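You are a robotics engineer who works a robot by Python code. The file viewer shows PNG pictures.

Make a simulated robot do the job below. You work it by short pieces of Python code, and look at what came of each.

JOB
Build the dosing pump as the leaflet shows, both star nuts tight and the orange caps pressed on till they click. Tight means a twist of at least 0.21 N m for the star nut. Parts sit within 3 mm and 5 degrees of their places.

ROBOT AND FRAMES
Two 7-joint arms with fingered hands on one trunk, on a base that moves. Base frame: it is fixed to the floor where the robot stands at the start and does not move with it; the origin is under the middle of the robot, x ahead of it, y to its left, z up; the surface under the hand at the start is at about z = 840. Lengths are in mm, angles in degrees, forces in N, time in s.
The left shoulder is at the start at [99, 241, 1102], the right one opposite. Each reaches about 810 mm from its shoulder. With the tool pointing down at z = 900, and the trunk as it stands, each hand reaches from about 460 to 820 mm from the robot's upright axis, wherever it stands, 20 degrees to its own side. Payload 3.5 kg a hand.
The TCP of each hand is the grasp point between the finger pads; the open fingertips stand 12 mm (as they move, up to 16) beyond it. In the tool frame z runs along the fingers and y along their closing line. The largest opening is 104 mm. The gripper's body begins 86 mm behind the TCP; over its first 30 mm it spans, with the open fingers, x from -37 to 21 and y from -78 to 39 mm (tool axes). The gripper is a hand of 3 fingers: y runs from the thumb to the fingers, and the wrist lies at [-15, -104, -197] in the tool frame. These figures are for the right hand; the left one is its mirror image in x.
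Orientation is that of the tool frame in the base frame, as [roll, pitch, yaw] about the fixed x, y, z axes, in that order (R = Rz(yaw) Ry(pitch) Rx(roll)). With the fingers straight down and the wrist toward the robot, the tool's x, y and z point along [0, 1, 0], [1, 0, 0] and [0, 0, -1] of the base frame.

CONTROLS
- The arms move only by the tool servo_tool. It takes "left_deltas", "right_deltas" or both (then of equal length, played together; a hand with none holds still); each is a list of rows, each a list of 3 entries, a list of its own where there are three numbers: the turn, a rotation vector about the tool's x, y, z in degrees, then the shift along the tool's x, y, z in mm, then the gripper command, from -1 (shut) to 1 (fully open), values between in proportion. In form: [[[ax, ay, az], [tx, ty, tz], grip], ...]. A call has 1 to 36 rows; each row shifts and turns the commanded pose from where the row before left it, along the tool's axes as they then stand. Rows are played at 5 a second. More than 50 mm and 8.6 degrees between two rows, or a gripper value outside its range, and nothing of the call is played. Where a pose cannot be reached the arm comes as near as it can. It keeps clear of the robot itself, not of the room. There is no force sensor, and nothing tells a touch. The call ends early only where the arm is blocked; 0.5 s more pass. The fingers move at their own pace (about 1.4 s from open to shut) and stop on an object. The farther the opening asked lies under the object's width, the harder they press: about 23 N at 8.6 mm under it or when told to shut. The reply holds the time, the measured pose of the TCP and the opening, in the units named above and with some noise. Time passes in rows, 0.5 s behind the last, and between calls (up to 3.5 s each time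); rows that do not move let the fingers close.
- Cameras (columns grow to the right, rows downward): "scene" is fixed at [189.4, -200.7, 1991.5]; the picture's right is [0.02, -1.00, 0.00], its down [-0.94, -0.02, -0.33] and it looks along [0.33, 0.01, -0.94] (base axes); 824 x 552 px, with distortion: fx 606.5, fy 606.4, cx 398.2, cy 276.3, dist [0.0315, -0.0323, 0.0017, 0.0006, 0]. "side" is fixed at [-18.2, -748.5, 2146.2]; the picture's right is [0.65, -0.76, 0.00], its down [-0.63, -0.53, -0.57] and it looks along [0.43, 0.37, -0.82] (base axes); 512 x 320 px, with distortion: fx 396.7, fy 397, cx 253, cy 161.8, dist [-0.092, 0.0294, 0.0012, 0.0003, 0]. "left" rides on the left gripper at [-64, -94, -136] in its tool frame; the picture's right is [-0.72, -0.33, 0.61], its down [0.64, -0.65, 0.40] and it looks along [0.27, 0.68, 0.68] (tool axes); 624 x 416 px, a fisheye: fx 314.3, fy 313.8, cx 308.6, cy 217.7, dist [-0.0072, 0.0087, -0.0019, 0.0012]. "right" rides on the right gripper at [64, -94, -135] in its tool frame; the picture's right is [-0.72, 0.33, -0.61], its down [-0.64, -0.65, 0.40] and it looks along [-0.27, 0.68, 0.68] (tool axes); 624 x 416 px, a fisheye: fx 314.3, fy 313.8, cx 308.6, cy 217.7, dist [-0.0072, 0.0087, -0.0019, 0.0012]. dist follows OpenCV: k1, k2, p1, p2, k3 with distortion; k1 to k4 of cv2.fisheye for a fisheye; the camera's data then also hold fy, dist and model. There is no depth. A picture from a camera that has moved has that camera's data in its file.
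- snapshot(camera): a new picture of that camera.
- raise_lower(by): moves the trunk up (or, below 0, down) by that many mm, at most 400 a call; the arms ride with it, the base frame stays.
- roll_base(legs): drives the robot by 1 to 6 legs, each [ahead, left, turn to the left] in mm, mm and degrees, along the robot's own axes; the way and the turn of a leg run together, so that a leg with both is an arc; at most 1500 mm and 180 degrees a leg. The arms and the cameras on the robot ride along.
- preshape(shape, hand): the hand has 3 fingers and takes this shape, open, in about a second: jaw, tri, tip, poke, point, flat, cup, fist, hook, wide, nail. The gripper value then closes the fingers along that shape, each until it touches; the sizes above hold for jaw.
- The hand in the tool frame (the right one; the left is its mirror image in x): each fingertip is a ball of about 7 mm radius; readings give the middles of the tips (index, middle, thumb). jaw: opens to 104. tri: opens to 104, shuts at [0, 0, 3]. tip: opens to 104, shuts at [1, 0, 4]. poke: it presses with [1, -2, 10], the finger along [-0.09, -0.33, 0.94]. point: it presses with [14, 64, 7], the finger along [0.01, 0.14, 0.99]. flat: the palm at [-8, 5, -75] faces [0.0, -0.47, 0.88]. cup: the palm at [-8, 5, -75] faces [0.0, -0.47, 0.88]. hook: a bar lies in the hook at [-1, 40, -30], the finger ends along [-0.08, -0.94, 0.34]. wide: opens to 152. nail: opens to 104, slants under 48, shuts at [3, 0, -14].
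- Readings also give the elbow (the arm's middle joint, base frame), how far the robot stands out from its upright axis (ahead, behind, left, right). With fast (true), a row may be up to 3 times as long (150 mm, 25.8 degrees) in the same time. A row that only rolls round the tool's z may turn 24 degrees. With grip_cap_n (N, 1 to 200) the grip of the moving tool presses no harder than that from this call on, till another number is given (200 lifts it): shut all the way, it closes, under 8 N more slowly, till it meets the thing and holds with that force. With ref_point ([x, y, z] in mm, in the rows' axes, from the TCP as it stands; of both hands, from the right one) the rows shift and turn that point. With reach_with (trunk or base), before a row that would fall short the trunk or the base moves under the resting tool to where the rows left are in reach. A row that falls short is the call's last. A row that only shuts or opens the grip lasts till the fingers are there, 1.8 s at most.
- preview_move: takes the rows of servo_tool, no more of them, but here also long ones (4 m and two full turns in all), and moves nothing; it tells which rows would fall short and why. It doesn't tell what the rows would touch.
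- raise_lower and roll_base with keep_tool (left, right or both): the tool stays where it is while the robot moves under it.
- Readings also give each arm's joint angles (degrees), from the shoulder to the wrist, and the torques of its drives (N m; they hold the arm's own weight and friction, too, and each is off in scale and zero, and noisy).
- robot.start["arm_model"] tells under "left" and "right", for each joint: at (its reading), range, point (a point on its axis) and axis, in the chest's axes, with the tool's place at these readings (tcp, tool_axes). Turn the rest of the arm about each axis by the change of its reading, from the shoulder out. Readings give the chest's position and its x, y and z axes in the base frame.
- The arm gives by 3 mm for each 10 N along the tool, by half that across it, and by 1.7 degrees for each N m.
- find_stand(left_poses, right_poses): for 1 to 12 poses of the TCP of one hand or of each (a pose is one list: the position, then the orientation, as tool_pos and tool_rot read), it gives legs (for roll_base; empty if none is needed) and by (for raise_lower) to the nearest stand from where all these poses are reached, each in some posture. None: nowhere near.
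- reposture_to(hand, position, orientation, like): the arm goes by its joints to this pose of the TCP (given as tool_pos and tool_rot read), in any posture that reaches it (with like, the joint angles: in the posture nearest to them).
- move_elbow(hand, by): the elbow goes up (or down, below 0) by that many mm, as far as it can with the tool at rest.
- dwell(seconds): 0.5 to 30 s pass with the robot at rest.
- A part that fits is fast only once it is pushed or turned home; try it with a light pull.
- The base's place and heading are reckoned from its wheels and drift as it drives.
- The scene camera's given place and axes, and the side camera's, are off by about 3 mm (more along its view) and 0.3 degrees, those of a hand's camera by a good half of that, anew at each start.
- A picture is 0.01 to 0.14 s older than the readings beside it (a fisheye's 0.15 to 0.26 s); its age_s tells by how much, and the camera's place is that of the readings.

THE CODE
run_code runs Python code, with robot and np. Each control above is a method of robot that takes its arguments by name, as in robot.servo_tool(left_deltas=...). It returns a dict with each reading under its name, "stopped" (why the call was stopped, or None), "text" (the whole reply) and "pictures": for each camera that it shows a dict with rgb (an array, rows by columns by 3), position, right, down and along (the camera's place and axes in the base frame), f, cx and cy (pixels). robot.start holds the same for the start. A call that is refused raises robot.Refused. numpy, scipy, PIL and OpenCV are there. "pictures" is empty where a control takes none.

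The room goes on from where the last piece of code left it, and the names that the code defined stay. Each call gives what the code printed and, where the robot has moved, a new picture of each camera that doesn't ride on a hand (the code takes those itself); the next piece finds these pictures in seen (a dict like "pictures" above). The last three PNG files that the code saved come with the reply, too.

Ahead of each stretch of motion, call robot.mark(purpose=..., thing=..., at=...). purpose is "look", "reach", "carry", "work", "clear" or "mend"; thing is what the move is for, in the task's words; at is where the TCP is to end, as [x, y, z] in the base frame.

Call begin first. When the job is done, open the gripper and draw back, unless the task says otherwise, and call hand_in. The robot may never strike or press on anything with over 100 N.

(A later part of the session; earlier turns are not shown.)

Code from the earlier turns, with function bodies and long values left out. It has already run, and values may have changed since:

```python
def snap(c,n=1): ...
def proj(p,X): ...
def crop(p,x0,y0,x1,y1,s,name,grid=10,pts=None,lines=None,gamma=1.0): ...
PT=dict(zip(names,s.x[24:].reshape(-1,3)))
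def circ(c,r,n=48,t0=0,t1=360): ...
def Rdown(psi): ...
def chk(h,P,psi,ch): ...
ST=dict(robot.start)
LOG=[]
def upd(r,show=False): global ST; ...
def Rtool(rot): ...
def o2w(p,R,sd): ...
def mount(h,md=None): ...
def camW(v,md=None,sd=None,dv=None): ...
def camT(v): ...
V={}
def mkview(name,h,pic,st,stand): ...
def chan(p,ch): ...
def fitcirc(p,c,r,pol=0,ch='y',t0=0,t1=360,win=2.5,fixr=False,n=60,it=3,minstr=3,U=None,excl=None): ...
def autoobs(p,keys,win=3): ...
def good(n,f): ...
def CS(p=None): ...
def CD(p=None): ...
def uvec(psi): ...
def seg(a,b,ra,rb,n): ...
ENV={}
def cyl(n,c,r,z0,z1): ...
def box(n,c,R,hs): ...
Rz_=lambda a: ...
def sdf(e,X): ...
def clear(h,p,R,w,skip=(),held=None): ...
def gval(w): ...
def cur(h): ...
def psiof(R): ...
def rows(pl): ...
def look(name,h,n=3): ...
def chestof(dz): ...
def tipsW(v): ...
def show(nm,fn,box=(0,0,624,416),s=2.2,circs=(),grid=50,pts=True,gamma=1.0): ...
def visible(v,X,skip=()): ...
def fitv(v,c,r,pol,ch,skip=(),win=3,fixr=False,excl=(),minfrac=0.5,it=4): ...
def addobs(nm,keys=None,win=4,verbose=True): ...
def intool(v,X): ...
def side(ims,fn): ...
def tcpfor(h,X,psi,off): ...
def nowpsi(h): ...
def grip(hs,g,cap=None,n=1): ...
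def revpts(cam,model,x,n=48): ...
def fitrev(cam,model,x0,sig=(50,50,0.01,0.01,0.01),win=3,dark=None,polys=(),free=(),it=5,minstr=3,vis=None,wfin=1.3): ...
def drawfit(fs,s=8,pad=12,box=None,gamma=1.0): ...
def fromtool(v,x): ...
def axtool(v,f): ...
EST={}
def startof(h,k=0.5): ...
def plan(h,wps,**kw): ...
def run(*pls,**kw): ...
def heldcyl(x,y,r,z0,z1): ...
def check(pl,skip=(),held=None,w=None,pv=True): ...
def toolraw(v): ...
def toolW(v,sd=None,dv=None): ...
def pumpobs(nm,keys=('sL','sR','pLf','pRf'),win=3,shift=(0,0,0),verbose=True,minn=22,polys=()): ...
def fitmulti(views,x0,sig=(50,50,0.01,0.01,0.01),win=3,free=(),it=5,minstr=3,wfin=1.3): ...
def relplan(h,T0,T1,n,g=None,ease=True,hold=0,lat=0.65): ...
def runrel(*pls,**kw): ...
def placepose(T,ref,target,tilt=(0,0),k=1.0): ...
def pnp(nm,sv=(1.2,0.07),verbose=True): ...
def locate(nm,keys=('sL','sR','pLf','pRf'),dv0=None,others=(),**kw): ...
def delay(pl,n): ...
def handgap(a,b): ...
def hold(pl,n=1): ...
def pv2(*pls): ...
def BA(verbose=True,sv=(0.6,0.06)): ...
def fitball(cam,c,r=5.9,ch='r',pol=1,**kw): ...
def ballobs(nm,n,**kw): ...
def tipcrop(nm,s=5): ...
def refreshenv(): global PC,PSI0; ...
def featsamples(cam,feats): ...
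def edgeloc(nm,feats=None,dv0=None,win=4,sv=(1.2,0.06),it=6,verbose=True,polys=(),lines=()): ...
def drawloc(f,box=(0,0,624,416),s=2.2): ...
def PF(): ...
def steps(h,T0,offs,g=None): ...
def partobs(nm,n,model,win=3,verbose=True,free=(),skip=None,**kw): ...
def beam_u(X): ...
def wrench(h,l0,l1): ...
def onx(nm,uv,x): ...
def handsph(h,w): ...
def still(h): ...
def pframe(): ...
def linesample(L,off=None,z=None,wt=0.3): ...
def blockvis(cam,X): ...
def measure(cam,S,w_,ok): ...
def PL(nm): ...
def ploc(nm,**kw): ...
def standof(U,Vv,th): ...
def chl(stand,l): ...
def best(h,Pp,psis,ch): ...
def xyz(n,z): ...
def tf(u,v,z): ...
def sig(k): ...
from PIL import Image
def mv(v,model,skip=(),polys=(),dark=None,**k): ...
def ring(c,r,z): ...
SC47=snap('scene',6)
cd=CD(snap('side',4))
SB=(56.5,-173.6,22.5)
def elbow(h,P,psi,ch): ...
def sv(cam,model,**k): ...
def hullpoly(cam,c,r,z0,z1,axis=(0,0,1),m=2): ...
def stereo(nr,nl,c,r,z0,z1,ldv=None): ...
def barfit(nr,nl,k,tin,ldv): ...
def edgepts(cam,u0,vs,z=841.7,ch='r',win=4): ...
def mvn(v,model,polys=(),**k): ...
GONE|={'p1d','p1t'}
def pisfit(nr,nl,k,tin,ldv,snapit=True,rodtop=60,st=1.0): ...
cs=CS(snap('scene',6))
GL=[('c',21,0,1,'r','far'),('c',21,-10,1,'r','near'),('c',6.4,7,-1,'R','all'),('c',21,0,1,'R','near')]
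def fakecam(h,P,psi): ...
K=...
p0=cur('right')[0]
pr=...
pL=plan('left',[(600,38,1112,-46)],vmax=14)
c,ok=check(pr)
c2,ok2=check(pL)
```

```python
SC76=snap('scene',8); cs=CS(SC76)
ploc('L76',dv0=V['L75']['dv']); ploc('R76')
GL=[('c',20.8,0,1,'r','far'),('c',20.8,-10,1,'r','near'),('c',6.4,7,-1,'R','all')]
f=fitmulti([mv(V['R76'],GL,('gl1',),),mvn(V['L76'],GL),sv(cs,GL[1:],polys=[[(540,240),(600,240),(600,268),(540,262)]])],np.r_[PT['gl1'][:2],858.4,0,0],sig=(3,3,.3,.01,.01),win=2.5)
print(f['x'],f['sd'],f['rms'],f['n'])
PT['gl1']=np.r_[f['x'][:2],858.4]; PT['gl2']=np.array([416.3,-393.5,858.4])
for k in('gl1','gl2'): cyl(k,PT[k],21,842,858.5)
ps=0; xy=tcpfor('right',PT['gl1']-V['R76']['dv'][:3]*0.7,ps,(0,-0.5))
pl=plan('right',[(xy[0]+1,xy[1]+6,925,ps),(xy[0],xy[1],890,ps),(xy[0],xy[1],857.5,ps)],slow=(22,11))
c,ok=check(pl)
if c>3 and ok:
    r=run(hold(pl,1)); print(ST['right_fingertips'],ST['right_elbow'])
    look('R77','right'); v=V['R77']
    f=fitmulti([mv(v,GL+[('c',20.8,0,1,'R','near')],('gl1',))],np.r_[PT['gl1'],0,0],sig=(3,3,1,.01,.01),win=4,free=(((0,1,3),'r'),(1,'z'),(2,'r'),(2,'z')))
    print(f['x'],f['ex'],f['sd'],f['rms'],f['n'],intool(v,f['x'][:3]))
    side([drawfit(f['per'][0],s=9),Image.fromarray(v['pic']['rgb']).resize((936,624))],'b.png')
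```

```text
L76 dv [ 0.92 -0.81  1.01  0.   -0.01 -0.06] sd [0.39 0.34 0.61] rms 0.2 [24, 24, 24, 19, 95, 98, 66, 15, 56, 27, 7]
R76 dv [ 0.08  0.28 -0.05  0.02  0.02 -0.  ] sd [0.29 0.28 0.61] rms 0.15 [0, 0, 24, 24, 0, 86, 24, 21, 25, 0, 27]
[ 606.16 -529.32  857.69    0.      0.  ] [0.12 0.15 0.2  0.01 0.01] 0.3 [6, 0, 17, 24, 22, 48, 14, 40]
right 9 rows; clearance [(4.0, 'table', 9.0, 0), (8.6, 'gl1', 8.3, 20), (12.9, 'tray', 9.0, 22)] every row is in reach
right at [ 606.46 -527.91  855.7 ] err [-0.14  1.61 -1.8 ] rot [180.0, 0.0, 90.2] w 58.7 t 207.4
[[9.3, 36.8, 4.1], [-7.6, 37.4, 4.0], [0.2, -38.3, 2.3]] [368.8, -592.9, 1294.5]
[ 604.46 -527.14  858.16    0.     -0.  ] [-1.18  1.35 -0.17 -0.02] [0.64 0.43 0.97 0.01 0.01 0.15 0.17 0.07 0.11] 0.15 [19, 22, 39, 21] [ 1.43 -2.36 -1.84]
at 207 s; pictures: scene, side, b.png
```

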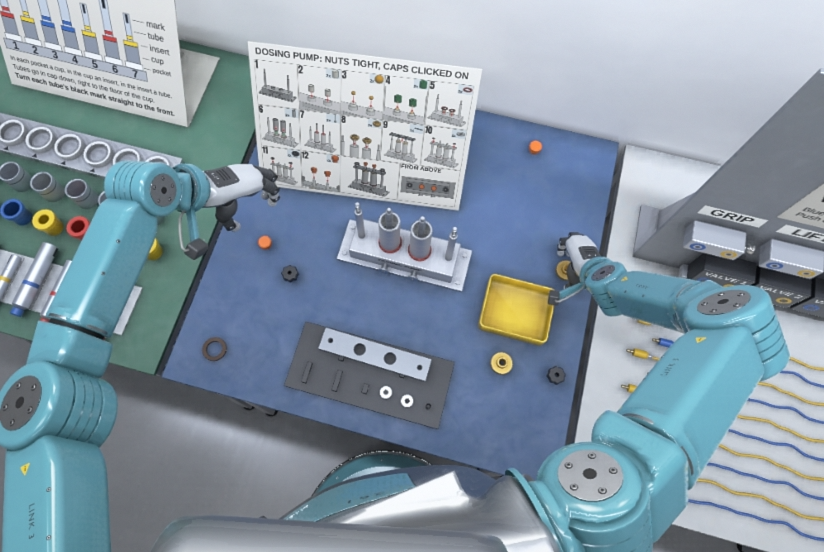

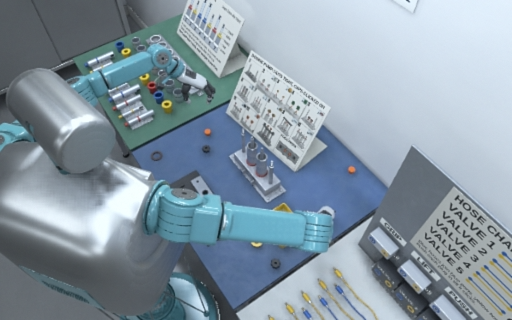

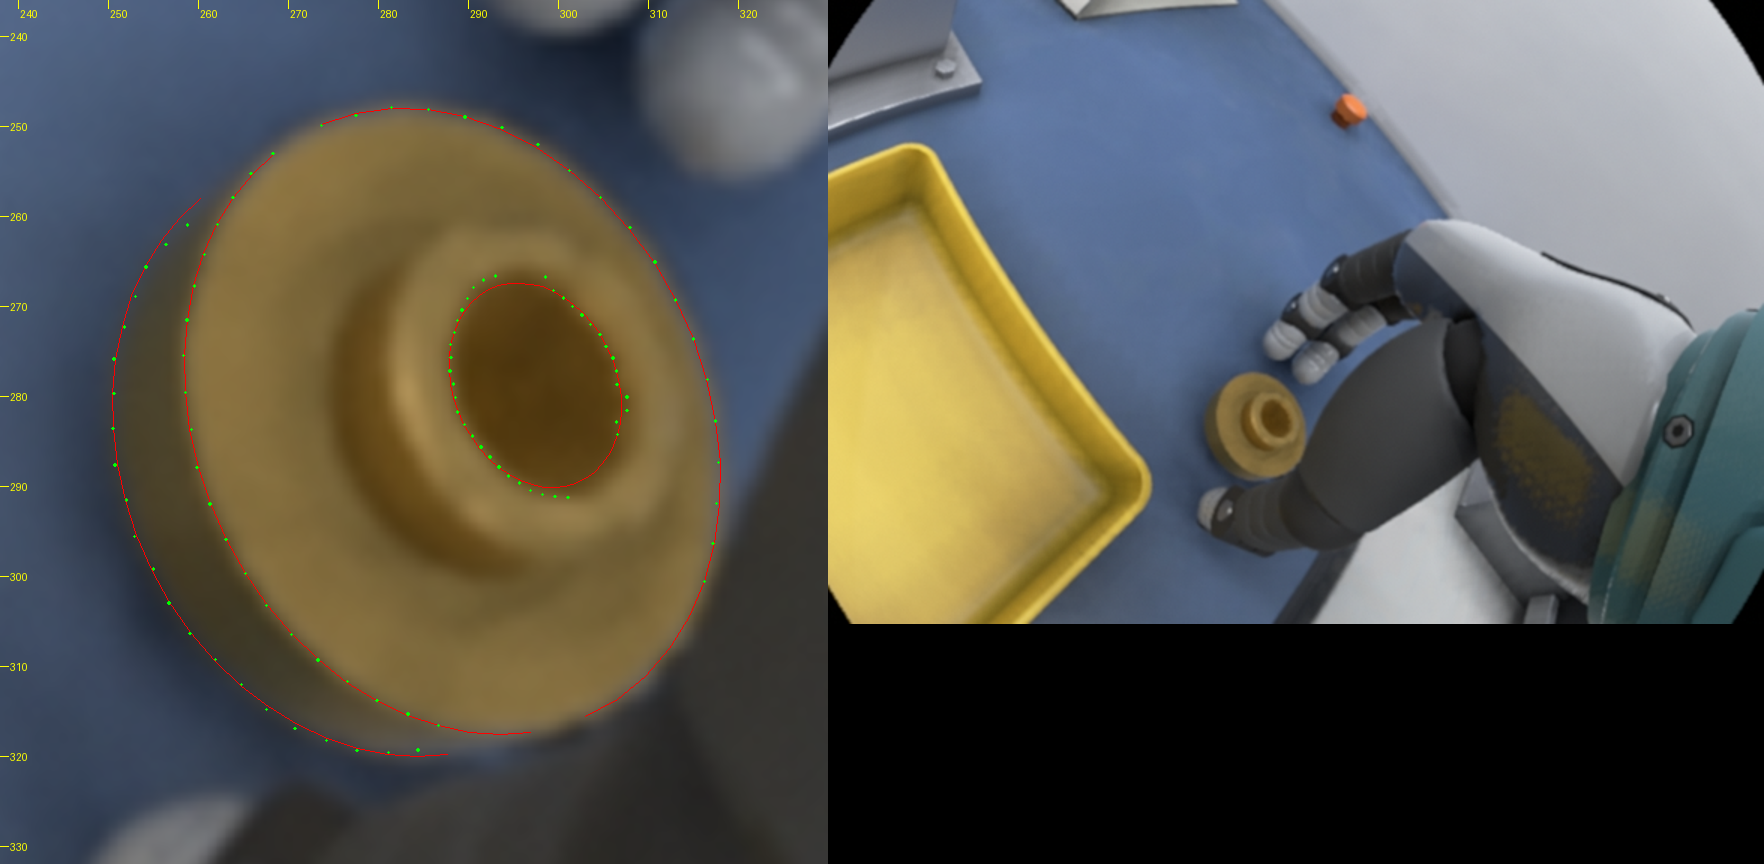

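```python
r=grip(['right'],-1,cap=7,n=4)
look('R78','right'); v=V['R78']
GL=[('c',19.8,0,1,'r','far'),('c',19.8,-8.8,1,'r','near'),('c',6.3,7,-1,'R','all'),('c',19.8,0,1,'R','near')]
f=fitmulti([mv(v,GL,('gl1',))],np.r_[fromtool(v,(0.5,-1.5,-1)),0,0],sig=(3,3,1.5,2,2),win=4)
print(f['x'],f['ex'],f['sd'],f['rms'],f['n'],intool(v,f['x'][:3]))
drawfit(f['per'][0],s=9,pad=20).save('b.png')
```

```text
right w 32.0 [[9.6, 21.9, 4.8], [-9.2, 22.0, 3.6], [0.0, -26.6, 2.4]] [ 606.36 -528.11  856.1 ] [180.0, 0.0, 90.1] t 209.7
[ 604.66 -528.43  858.57   -0.19    0.44] [] [0.26 0.14 0.36 0.37 0.33] 0.15 [14, 13, 40, 15] [ 0.33 -2.11 -1.86]
at 210 s; pictures: scene, side, b.png
```

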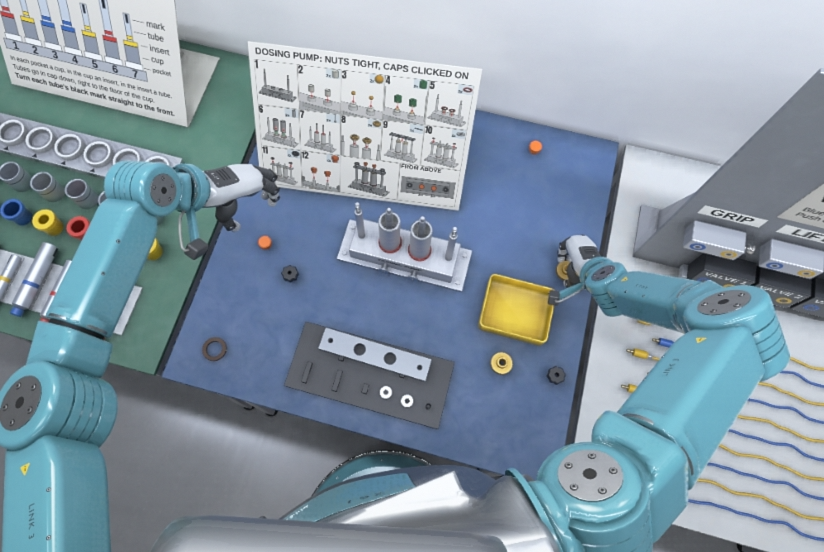

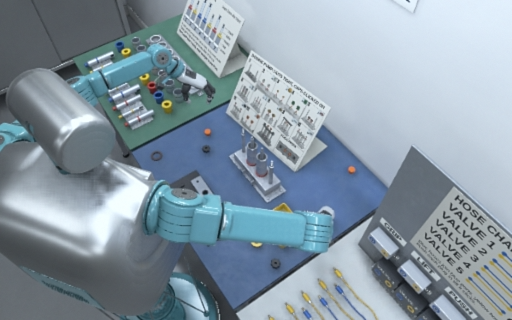

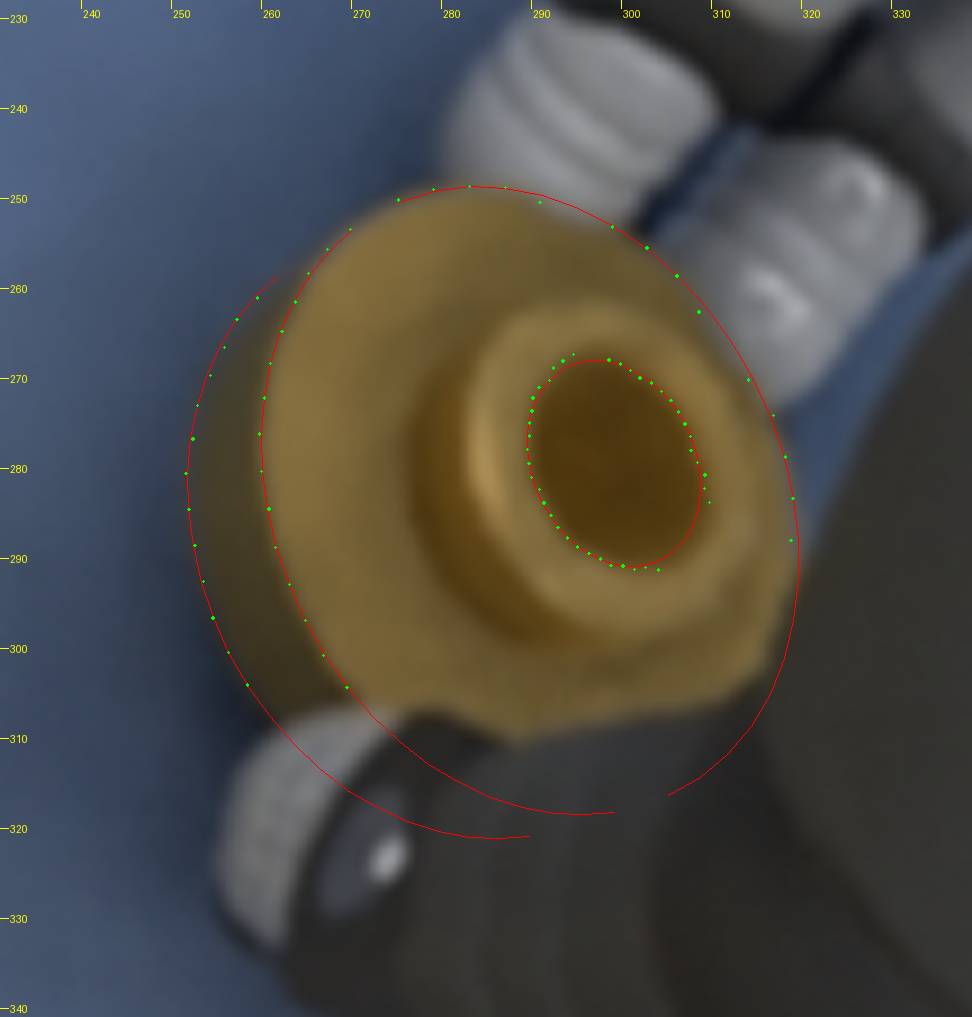

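```python
GONE.add('gl1'); ENV.pop('gl1',None)
HG=heldcyl(0.3,-2,20,-9,15)
ps=-8; xy=tcpfor('right',PT['barL']+np.array([-0.5,0.5,0]),ps,(0.3,-2.0)); p0=startof('right')[0]
pl=plan('right',[(p0[0]+1,p0[1]+3,900,0),(614,-455,1020,-2),(632,-320,1083,-5),(xy[0]-2,xy[1]-18,1083,ps),(xy[0],xy[1],1066,ps)],vmax=40)
c,ok=check(pl,held=HG,w=33,skip=('table',))
if c>7 and ok:
    robot.mark(purpose="carry",thing="brass gland",at=[float(xy[0]),float(xy[1]),999])
    r=run(hold(pl,2)); print(ST['right_fingertips'],ST['right_joint angles'])
    look('R79','right'); look('L79','left')
    side([crop(V['R79']['pic'],170,200,360,370,5,None),crop(V['L79']['pic'],330,0,470,170,5,None)],'a.png')
```

```text
right 16 rows; clearance [(12.6, 'rodL', 16.0, 49), (17.4, 'tray', 0.0, 22), (23.7, 'rodR', 13.0, 51), (35.0, 'pRst', 10.3, 57)] every row is in reach
right at [ 644.21 -178.47 1066.1 ] err [-0.82 -0.63  0.1 ] rot [-180.0, 0.0, 82.4] w 30.2 t 213.4
[[9.6, 21.9, 4.8], [-9.2, 22.0, 3.6], [0.2, -26.4, 2.7]] [85.4, 37.6, -106.3, 94.6, 44.5, -74.1, 101.4]
at 213 s; pictures: scene, side, a.png
```

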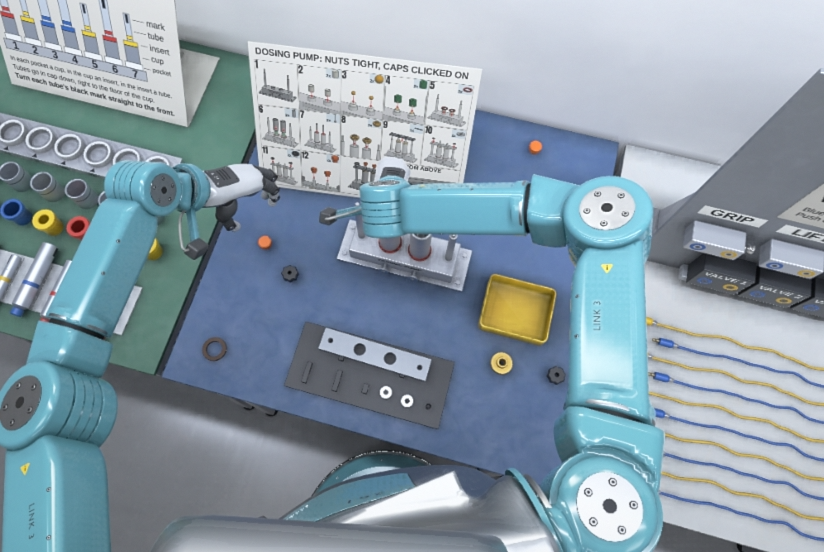

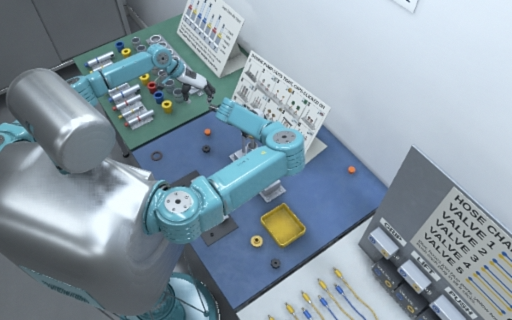

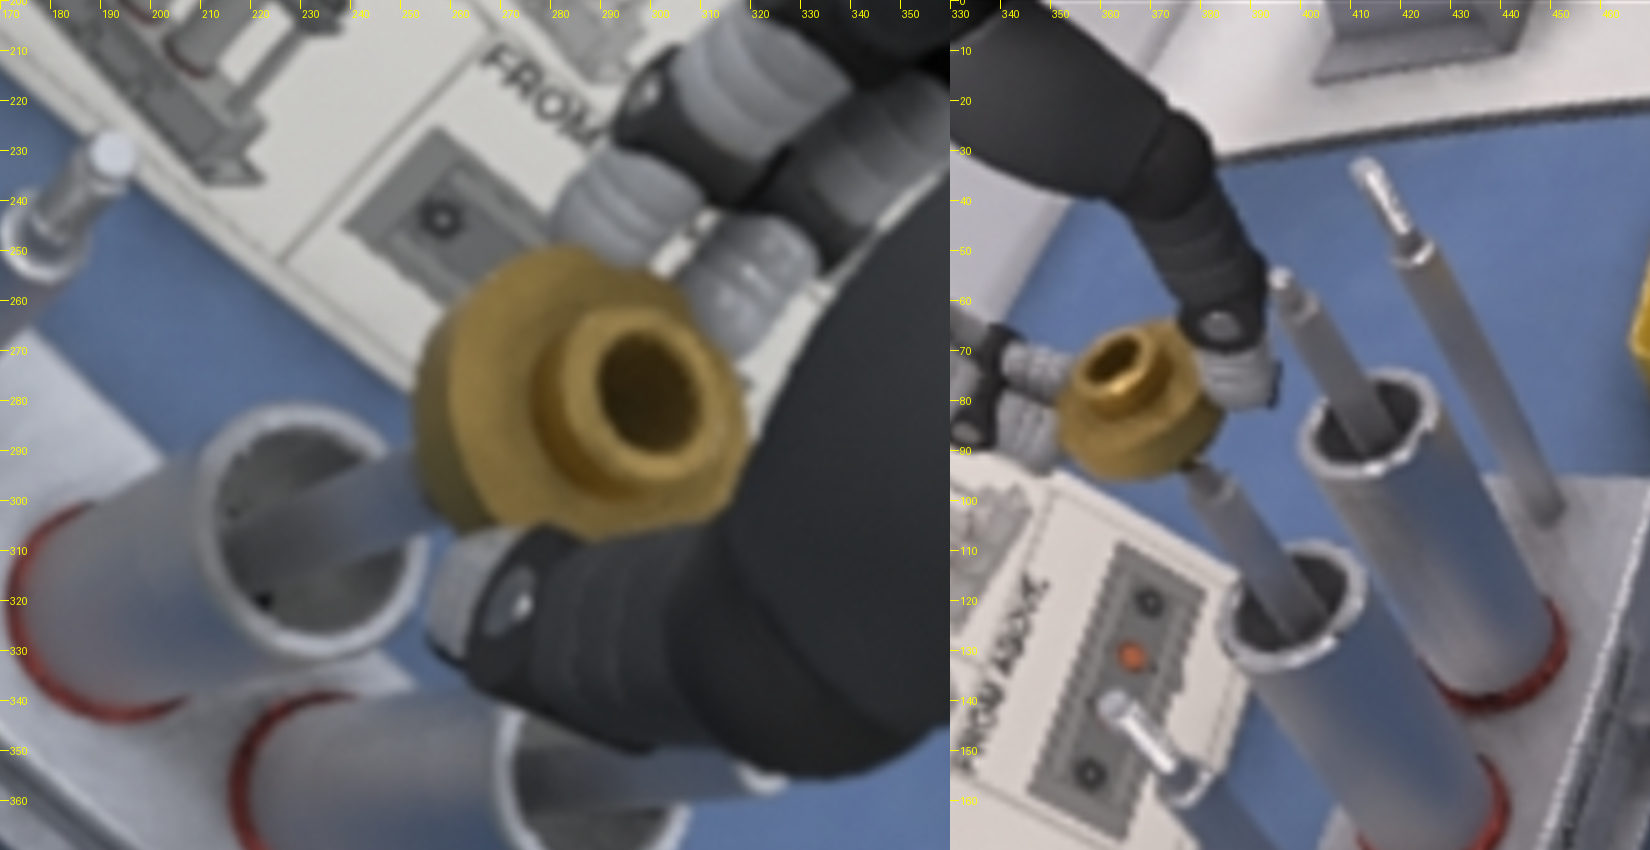

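```python
ploc('L68',dv0=V['L64']['dv']); ploc('R68'); ploc('R75')
ROD=[('s',5.8,-42,-14,0,'y'),('s',3.4,-7,-2,0,'y'),('c',3.4,0,0,'y','far')]
TIP={}
for k,vs in (('barL',['L76','L75','R68','R73']),('barR',['L76','L75','R75'])):
    f=fitmulti([mvn(V[n],ROD,minstr=2) for n in vs],np.r_[PT[k][:2],1043.3,0,0],sig=(3,3,1.5,.5,.5),win=2.5)
    print(k,f['x'][:3]-PT[k],f['x'][3:],f['sd'],f['rms'],f['n']); TIP[k]=f['x'][:3].copy()
def glfit(nr,nl,k,tin,ldv,snapit=True):
    if snapit: look(nr,'right'); look(nl,'left')
    vr,vl=stereo(nr,nl,fromtool(nr,tin),20,-16,7,ldv)
    f=fitmulti([mv(vr,GL,('barL','barR','rodL','rodR')),mv(vl,GL,('barL','barR','rodL','rodR'))],np.r_[fromtool(vr,tin),0,0],sig=(3,3,2,3,3),win=3)
    bot=f['x'][:3]-16.3*f['axis']
    print('tilt',f['x'][3:],f['sd'],f['rms'],f['n'],'tool',intool(vr,f['x'][:3]),'bot-bar',bot-PT[k],'bot-tip',bot-TIP[k])
    for p in f['per']: p['lines']+=[proj(p['cam'],circ(PT[k],rr)) for rr in (15.5,19.3)]
    side([drawfit(f['per'][0],s=7),drawfit(f['per'][1],s=8)],'a.png')
    return vr,vl,f,bot
vr,vl,f,bot=glfit('R79','L79','barL',(0.3,-2.1,-1.9),V['L76']['dv'],False)
```

```text
L68 dv [ 0.09 -0.54  0.63  0.02 -0.02 -0.09] sd [0.35 0.27 0.49] rms 0.15 [23, 21, 24, 23, 93, 97, 66, 16, 56, 27, 7]
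R68 dv [ 0.51 -0.98 -0.09 -0.02 -0.02 -0.06] sd [0.15 0.11 0.34] rms 0.15 [24, 24, 22, 17, 95, 83, 56, 13, 35, 27, 0]
R75 dv [ 0.28  0.16  0.41  0.04 -0.04 -0.13] sd [0.12 0.13 0.22] rms 0.15 [24, 24, 24, 24, 81, 55, 66, 19, 55, 27, 21]
barL [-0.76 -0.01 50.92] [ 0.78 -0.17] [0.08 0.07 0.13 0.21 0.23] 0.24 [28, 8, 18, 31, 10, 12, 34, 10, 24, 31, 6, 24]
barR [-0.66  0.93 51.33] [-0.58 -0.31] [0.13 0.14 0.16 0.37 0.27] 0.2 [33, 7, 24, 31, 10, 24, 28, 11, 24]
R79 dv [ 0.65 -0.64 -0.66  0.   -0.03 -0.12] sd [0.19 0.15 0.35] rms 0.1 [24, 24, 22, 24, 88, 75, 60, 16, 39, 27, 9]
L79 dv [ 0.63  0.67  0.68  0.03 -0.02 -0.08] sd [0.39 0.35 0.66] rms 0.15 [24, 24, 24, 24, 94, 95, 66, 15, 56, 27, 7]
tilt [-2.3  0.8] [0.11 0.1  0.14 0.42 0.34] 0.26 [11, 14, 33, 11, 20, 15, 48, 16] tool [-0.03 -1.37 -1.04] bot-bar [-0.56 -1.59 59.13] bot-tip [ 0.2  -1.58  8.21]
at 213 s; pictures: a.png
```

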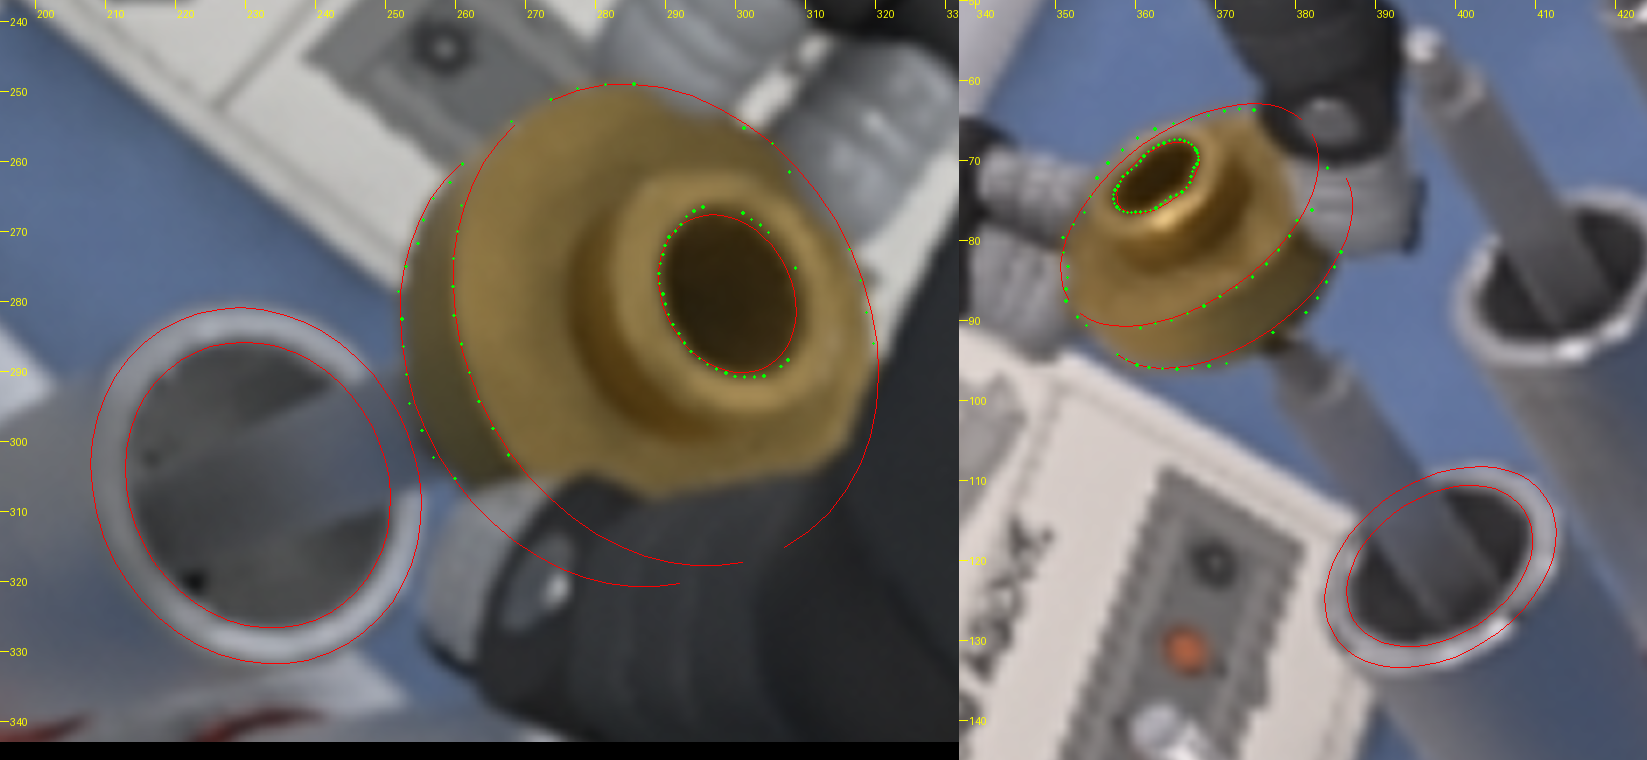

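```python
T0=toolW(vr); dx,dy=-0.2,1.2; l0=len(LOG)-1
r=runrel(steps('right',T0,[(dx,dy,z) for z in (-2,-6,-11,-15,-18,-21,-25,-28,-28)]))
F=wrench('right',LOG[l0],LOG[-1])[0]; print(F)
vr,vl,f,bot=glfit('R80','L80','barL',(0.2,-1.8,-1.5),V['L76']['dv'])
```

```text
right at [ 642.81 -177.27 1036.8 ] moved [ -1.4   1.2 -29.3] asked [ -0.2   1.2 -28. ] rot [179.9, 0.0, 82.4] w 30.2 t 215.5
[ 0.55  0.55 -0.55]
R80 dv [ 1.03 -1.26 -0.08  0.   -0.03 -0.08] sd [0.16 0.13 0.3 ] rms 0.14 [24, 24, 24, 23, 89, 89, 59, 13, 37, 27, 0]
L80 dv [ 0.71  0.63  0.46  0.03 -0.01 -0.06] sd [0.39 0.35 0.64] rms 0.15 [24, 24, 24, 24, 94, 97, 66, 15, 56, 27, 7]
tilt [-1.71  0.24] [0.11 0.1  0.15 0.35 0.37] 0.24 [11, 11, 39, 12, 21, 18, 47, 13] tool [ 0.03 -1.34 -1.07] bot-bar [-1.   -0.94 30.51] bot-tip [ -0.24  -0.93 -20.42]
at 216 s; pictures: scene, side, a.png
```

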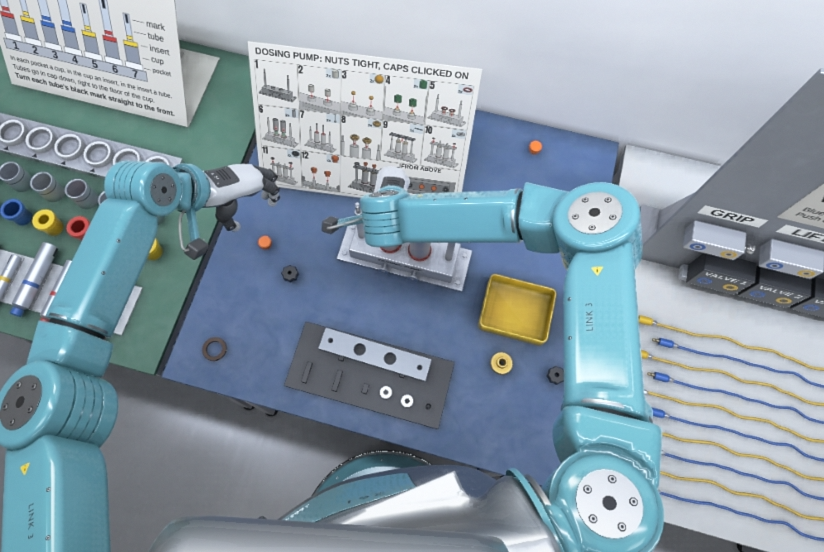

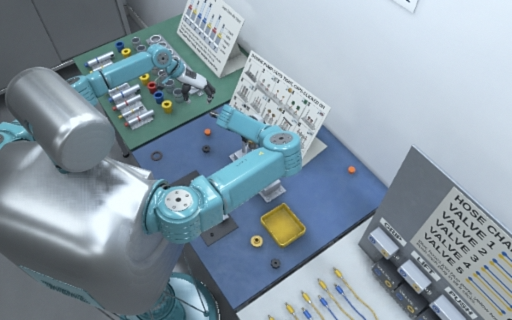

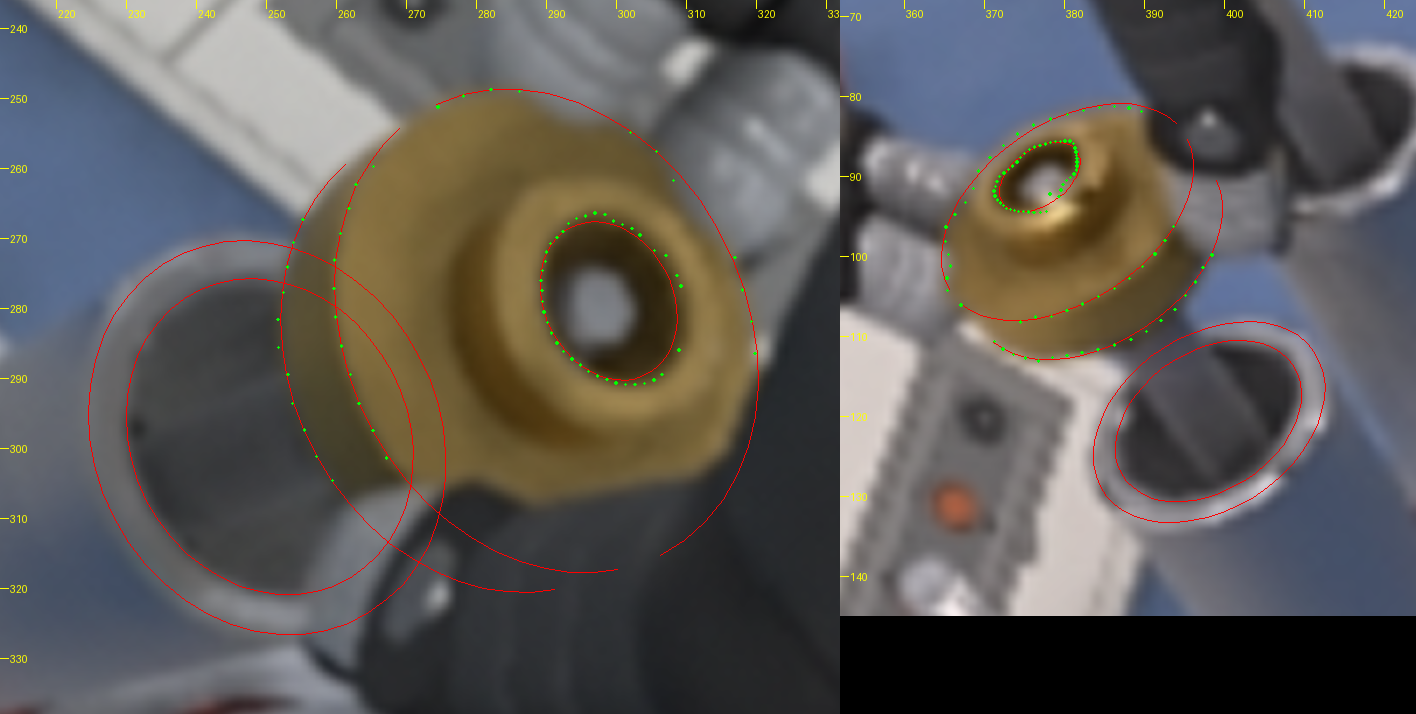

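```python
T0=toolW(vr); dx,dy=0.9,0.5; l0=len(LOG)-1
r=runrel(steps('right',T0,[(dx,dy,z) for z in (-3,-9,-16,-23,-28,-31,-34,-36.5,-37.5,-37.5)]))
F=wrench('right',LOG[l0],LOG[-1])[0]; print(F)
GL0=GL; GL=[('c',19.8,0,1,'r','far'),('c',19.8,-8.8,1,'r','near'),('c',19.8,0,1,'R','near'),('c',10.2,7,1,'R','near')]
vr,vl,f,bot=glfit('R81','L81','barL',(0.2,-1.8,-1.5),V['L76']['dv']); print(f['x'][:3])
```

```text
right at [ 644.51 -176.77 1001.5 ] moved [  1.7   0.5 -35.3] asked [  0.9   0.5 -37.5] rot [179.9, 0.0, 82.4] w 30.3 t 217.6
[-0.16 -0.47  1.26]
R81 dv [ 0.6  -0.94 -0.77  0.02 -0.04 -0.07] sd [0.14 0.09 0.27] rms 0.15 [24, 24, 22, 24, 91, 72, 55, 13, 33, 27, 0]
L81 dv [ 0.66  0.65  0.6   0.03 -0.02 -0.08] sd [0.38 0.33 0.59] rms 0.15 [24, 23, 24, 24, 92, 99, 66, 15, 56, 27, 7]
tilt [-0.93  0.62] [0.15 0.13 0.22 0.32 0.37] 0.21 [9, 14, 11, 23, 20, 18, 18, 23] tool [-0.41 -1.15 -0.53] bot-bar [ 0.07  0.39 -6.34] bot-tip [  0.83   0.41 -57.26]
[ 643.84 -177.11 1001.46]
at 218 s; pictures: scene, side, a.png
```

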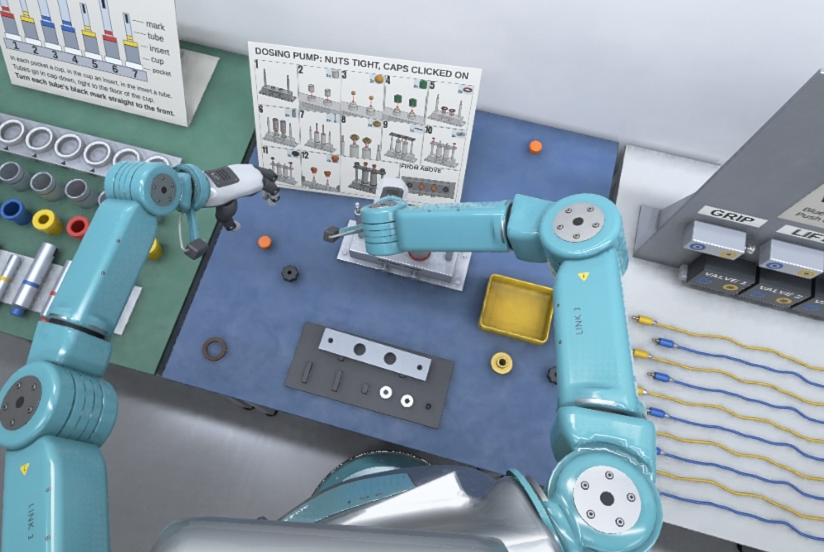

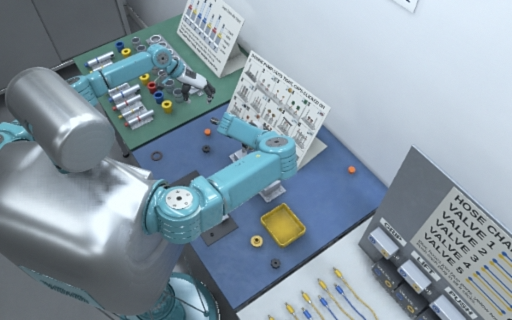

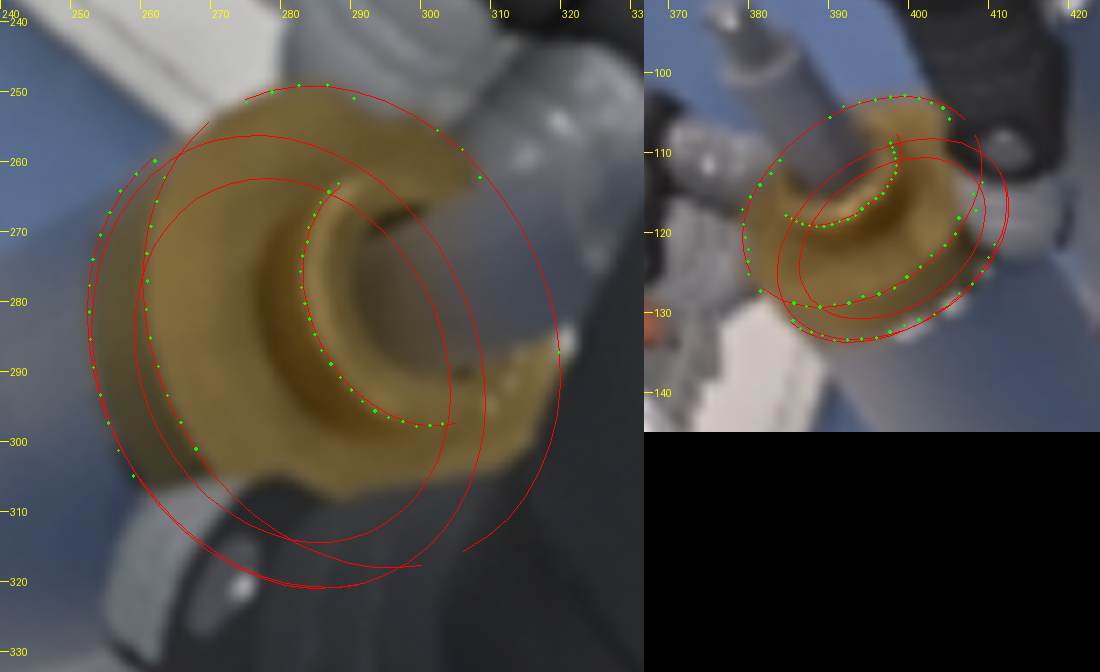

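```python
robot.mark(purpose="clear",thing="brass gland",at=[644,-177,1065])
r=grip(['right'],gval(56),n=1)
cyl('glL',PT['barL'],20,991,1001.3); cyl('bossL',PT['barL'],10.3,1001,1008.3)
print(ENV['tray'])
for ps in (0,15,30,45,60):
    P=np.r_[tcpfor('right',PT['gl2'],ps,(0,-1)),857]
    print(ps,clear('right',P,Rdown(ps),58,('table','gl2'))[:2],chk('right',P,ps,chl(SB,290)))
```

```text
right w 53.8 [[9.7, 35.5, 3.6], [-9.9, 35.3, 4.0], [-0.3, -35.3, 3.3]] [ 644.61 -176.97  999.7 ] [179.9, 0.0, 82.4] t 219.0
('b', array([ 517., -427.,  856.]), array([[ 0.97,  0.24,  0.  ],
       [-0.24,  0.97, -0.  ],
       [-0.  ,  0.  ,  1.  ]]), array([57., 70., 14.]))
0 [(-10.0, 'tray', 12), (77.3, 'nutR', 21)] (31, 4)
15 [(-10.0, 'tray', 12), (66.9, 'nutR', 22)] (33, 4)
30 [(-5.8, 'tray', 12), (56.2, 'nutR', 22)] (35, 4)
45 [(3.3, 'tray', 12), (46.7, 'nutR', 22)] (38, 4)
60 [(14.9, 'tray', 12), (39.6, 'nutR', 22)] (42, 4)
at 219 s; pictures: scene, side
```

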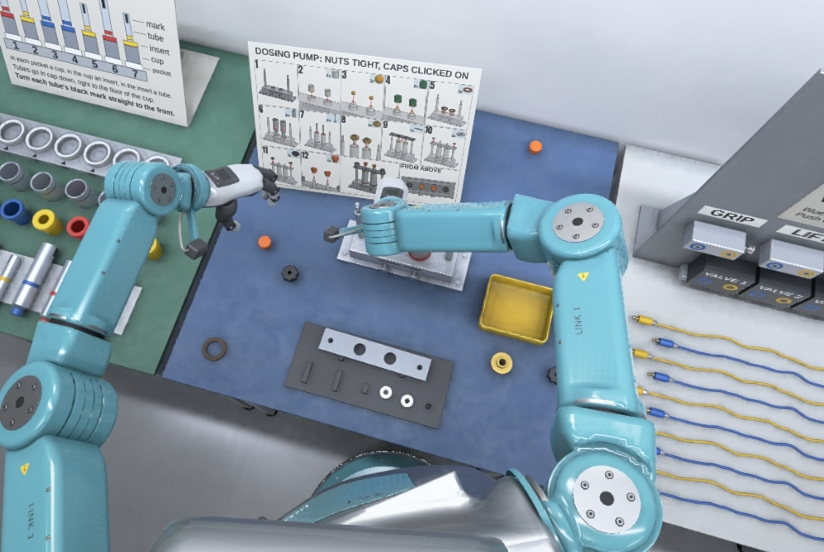

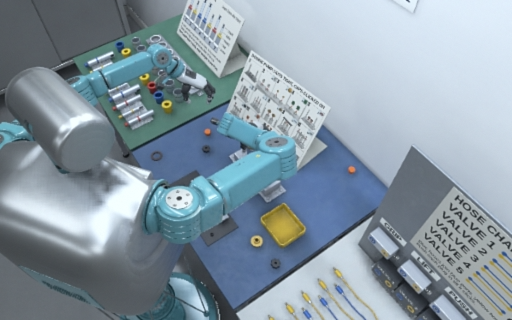

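```python
ps=58; xy=tcpfor('right',PT['gl2']-np.array([0.3,-0.3,0]),ps,(0,-1.5)); p0=startof('right')[0]
pl=plan('right',[(p0[0],p0[1],1045,-8),(620,-186,1076,-2),(520,-270,1040,24),(430,-375,945,52),(xy[0],xy[1],892,ps),(xy[0],xy[1],857,ps)],slow=(22,11),g=gval(58))
c,ok=check(pl,skip=('table',))
if c>5.5 and ok:
    robot.mark(purpose="reach",thing="second brass gland",at=[float(xy[0]),float(xy[1]),857])
    r=run(hold(pl,1)); print(ST['right_fingertips'],ST['right_joint angles'])
    look('R82','right'); v=V['R82']; GL=GL0
    f=fitmulti([mv(v,GL,('gl2',))],np.r_[PT['gl2'][:2],858,0,0],sig=(3,3,1,.01,.01),win=4)
    print(f['x'],f['ex'],f['sd'],f['rms'],f['n'],intool(v,f['x'][:3]))
    side([drawfit(f['per'][0],s=7),Image.fromarray(v['pic']['rgb']).resize((936,624))],'b.png')
```

```text
right 20 rows; clearance [(6.4, 'gl2', 19.3, 20), (7.2, 'glL', 0.0, 20), (8.2, 'barL', 0.0, 20), (13.5, 'tray', 19.7, 12)] every row is in reach
right at [ 416.42 -390.8   857.9 ] err [-0.37  1.13  0.9 ] rot [-180.0, 0.0, 148.0] w 57.3 t 223.4
[[8.4, 35.9, 4.3], [-8.0, 35.3, 4.0], [-0.4, -37.0, 3.1]] [38.2, 72.9, -107.3, 101.9, -55.6, -15.1, 116.0]
[ 415.52 -393.28  859.75   -0.      0.  ] [] [0.19 0.12 0.3  0.01 0.01] 0.2 [16, 17, 41, 19] [-1.15 -2.96 -1.62]
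at 223 s; pictures: scene, side, b.png
```

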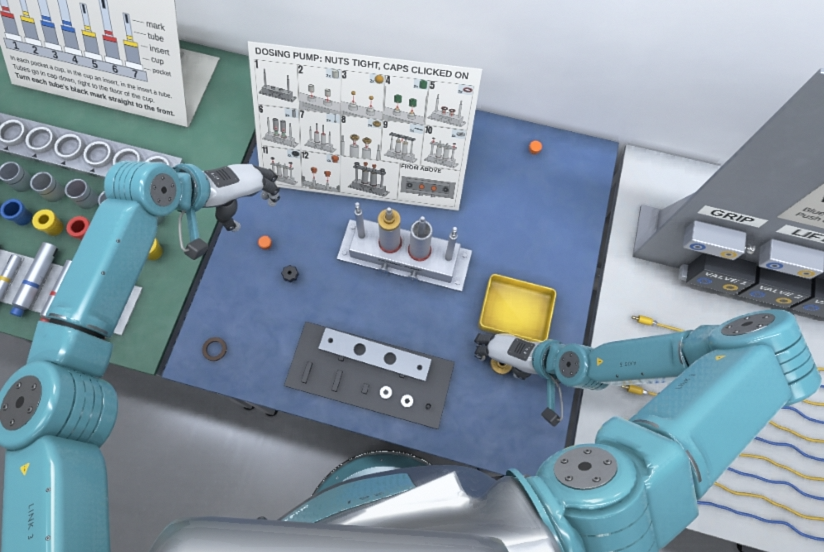

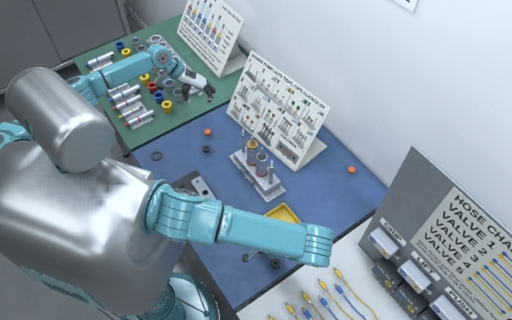

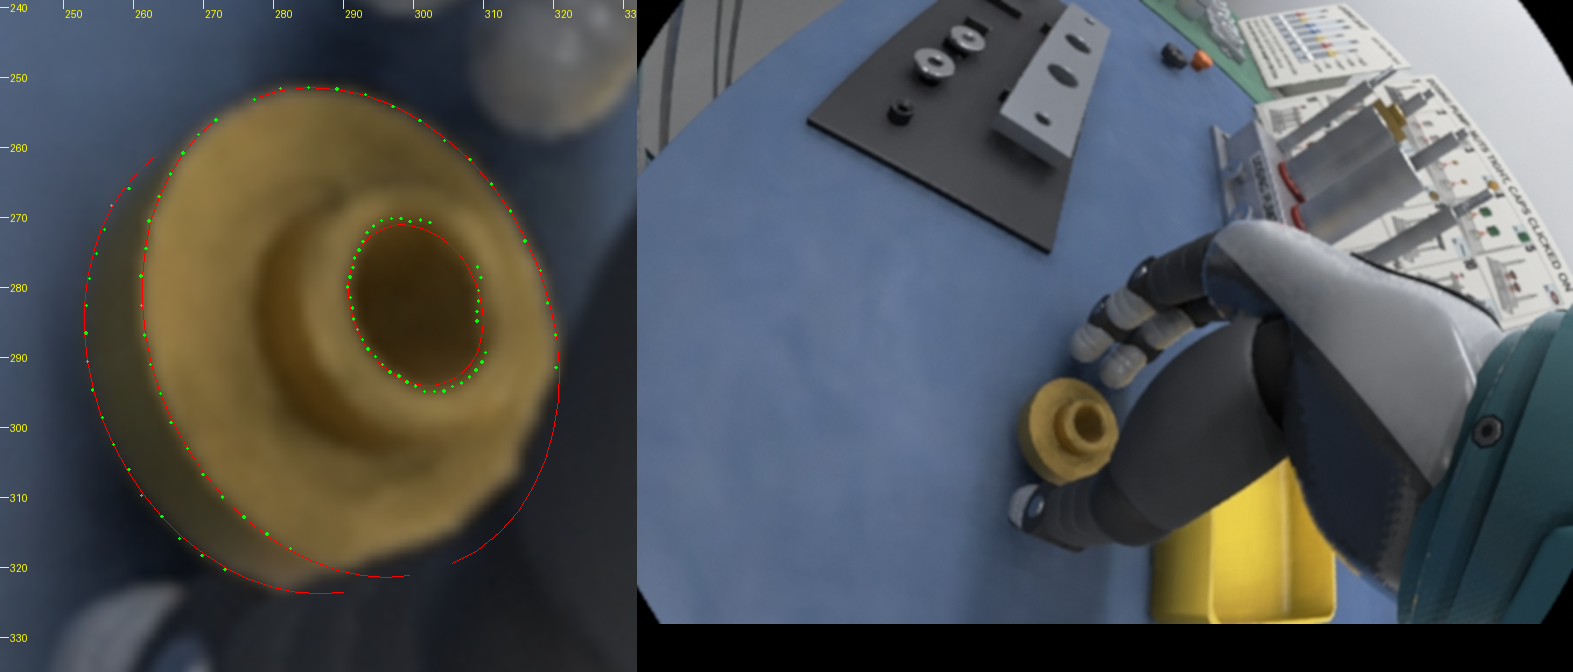

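```python
r=grip(['right'],-1,cap=7,n=4)
look('R83','right'); v=V['R83']
f=fitmulti([mv(v,GL,('gl2',))],np.r_[fromtool(v,(0,-2,-1.6)),0,0],sig=(3,3,1.5,2,2),win=4)
print(f['x'],f['rms'],f['n'],intool(v,f['x'][:3]))
GONE.add('gl2'); ENV.pop('gl2',None)
HG=heldcyl(0,-1.5,20,-9,15)
ps=-4; xy=tcpfor('right',TIP['barR']+np.array([-0.3,0.5,0]),ps,(0,-1.4)); p0=startof('right')[0]
pl=plan('right',[(p0[0]+2,p0[1]+3,905,56),(470,-335,1015,36),(570,-255,1080,10),(xy[0]-6,xy[1]-1,1079,ps),(xy[0],xy[1],1066,ps)],vmax=40)
c,ok=check(pl,held=HG,w=33,skip=('table',))
if c>7 and ok and abs(f['x'][3:]).max()<3 and 28<ST['right_width']<36:
    robot.mark(purpose="carry",thing="second brass gland",at=[float(xy[0]),float(xy[1]),1000])
    r=run(hold(pl,2)); print(ST['right_fingertips'],ST['right_joint angles'])
    vr,vl,f,bot=glfit('R84','L84','barR',(0,-1.4,-1.0),V['L80']['dv'])
```

```text
right w 31.6 [[9.2, 21.5, 3.6], [-8.1, 21.7, 4.4], [0.5, -27.1, 3.1]] [ 416.42 -391.2   858.  ] [-179.9, 0.0, 147.9] t 225.2
[ 415.54 -393.39  860.55   -0.97   -0.14] 0.25 [12, 12, 41, 14] [-0.98 -2.7  -2.33]
right 17 rows; clearance [(11.8, 'rodR', 17.0, 49), (17.2, 'tray', 0.0, 12), (35.2, 'rodL', 17.0, 43), (40.9, 'pRst', 17.0, 51)] every row is in reach
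right at [ 629.07 -236.18 1065.6 ] err [ 0.09 -1.24 -0.4 ] rot [180.0, -0.1, 86.0] w 32.1 t 229.1
[[9.0, 20.0, 3.2], [-8.1, 21.7, 4.4], [-1.2, -26.1, 2.6]] [82.0, 50.6, -102.6, 105.8, 39.5, -72.8, 96.4]
R84 dv [ 0.02 -1.75  0.3   0.01 -0.   -0.11] sd [0.16 0.17 0.27] rms 0.15 [24, 24, 24, 24, 89, 79, 66, 26, 56, 26, 22]
L84 dv [ 0.65  0.64  0.73  0.03 -0.02 -0.08] sd [0.39 0.35 0.64] rms 0.2 [24, 24, 24, 24, 94, 96, 66, 16, 56, 27, 7]
tilt [-0.16  1.25] [0.11 0.08 0.14 0.37 0.34] 0.34 [11, 13, 44, 11, 17, 15, 48, 20] tool [-2.36 -1.8  -1.27] bot-bar [-1.86 -3.02 59.68] bot-tip [-1.2  -3.95  8.35]
at 229 s; pictures: scene, side, a.png
```

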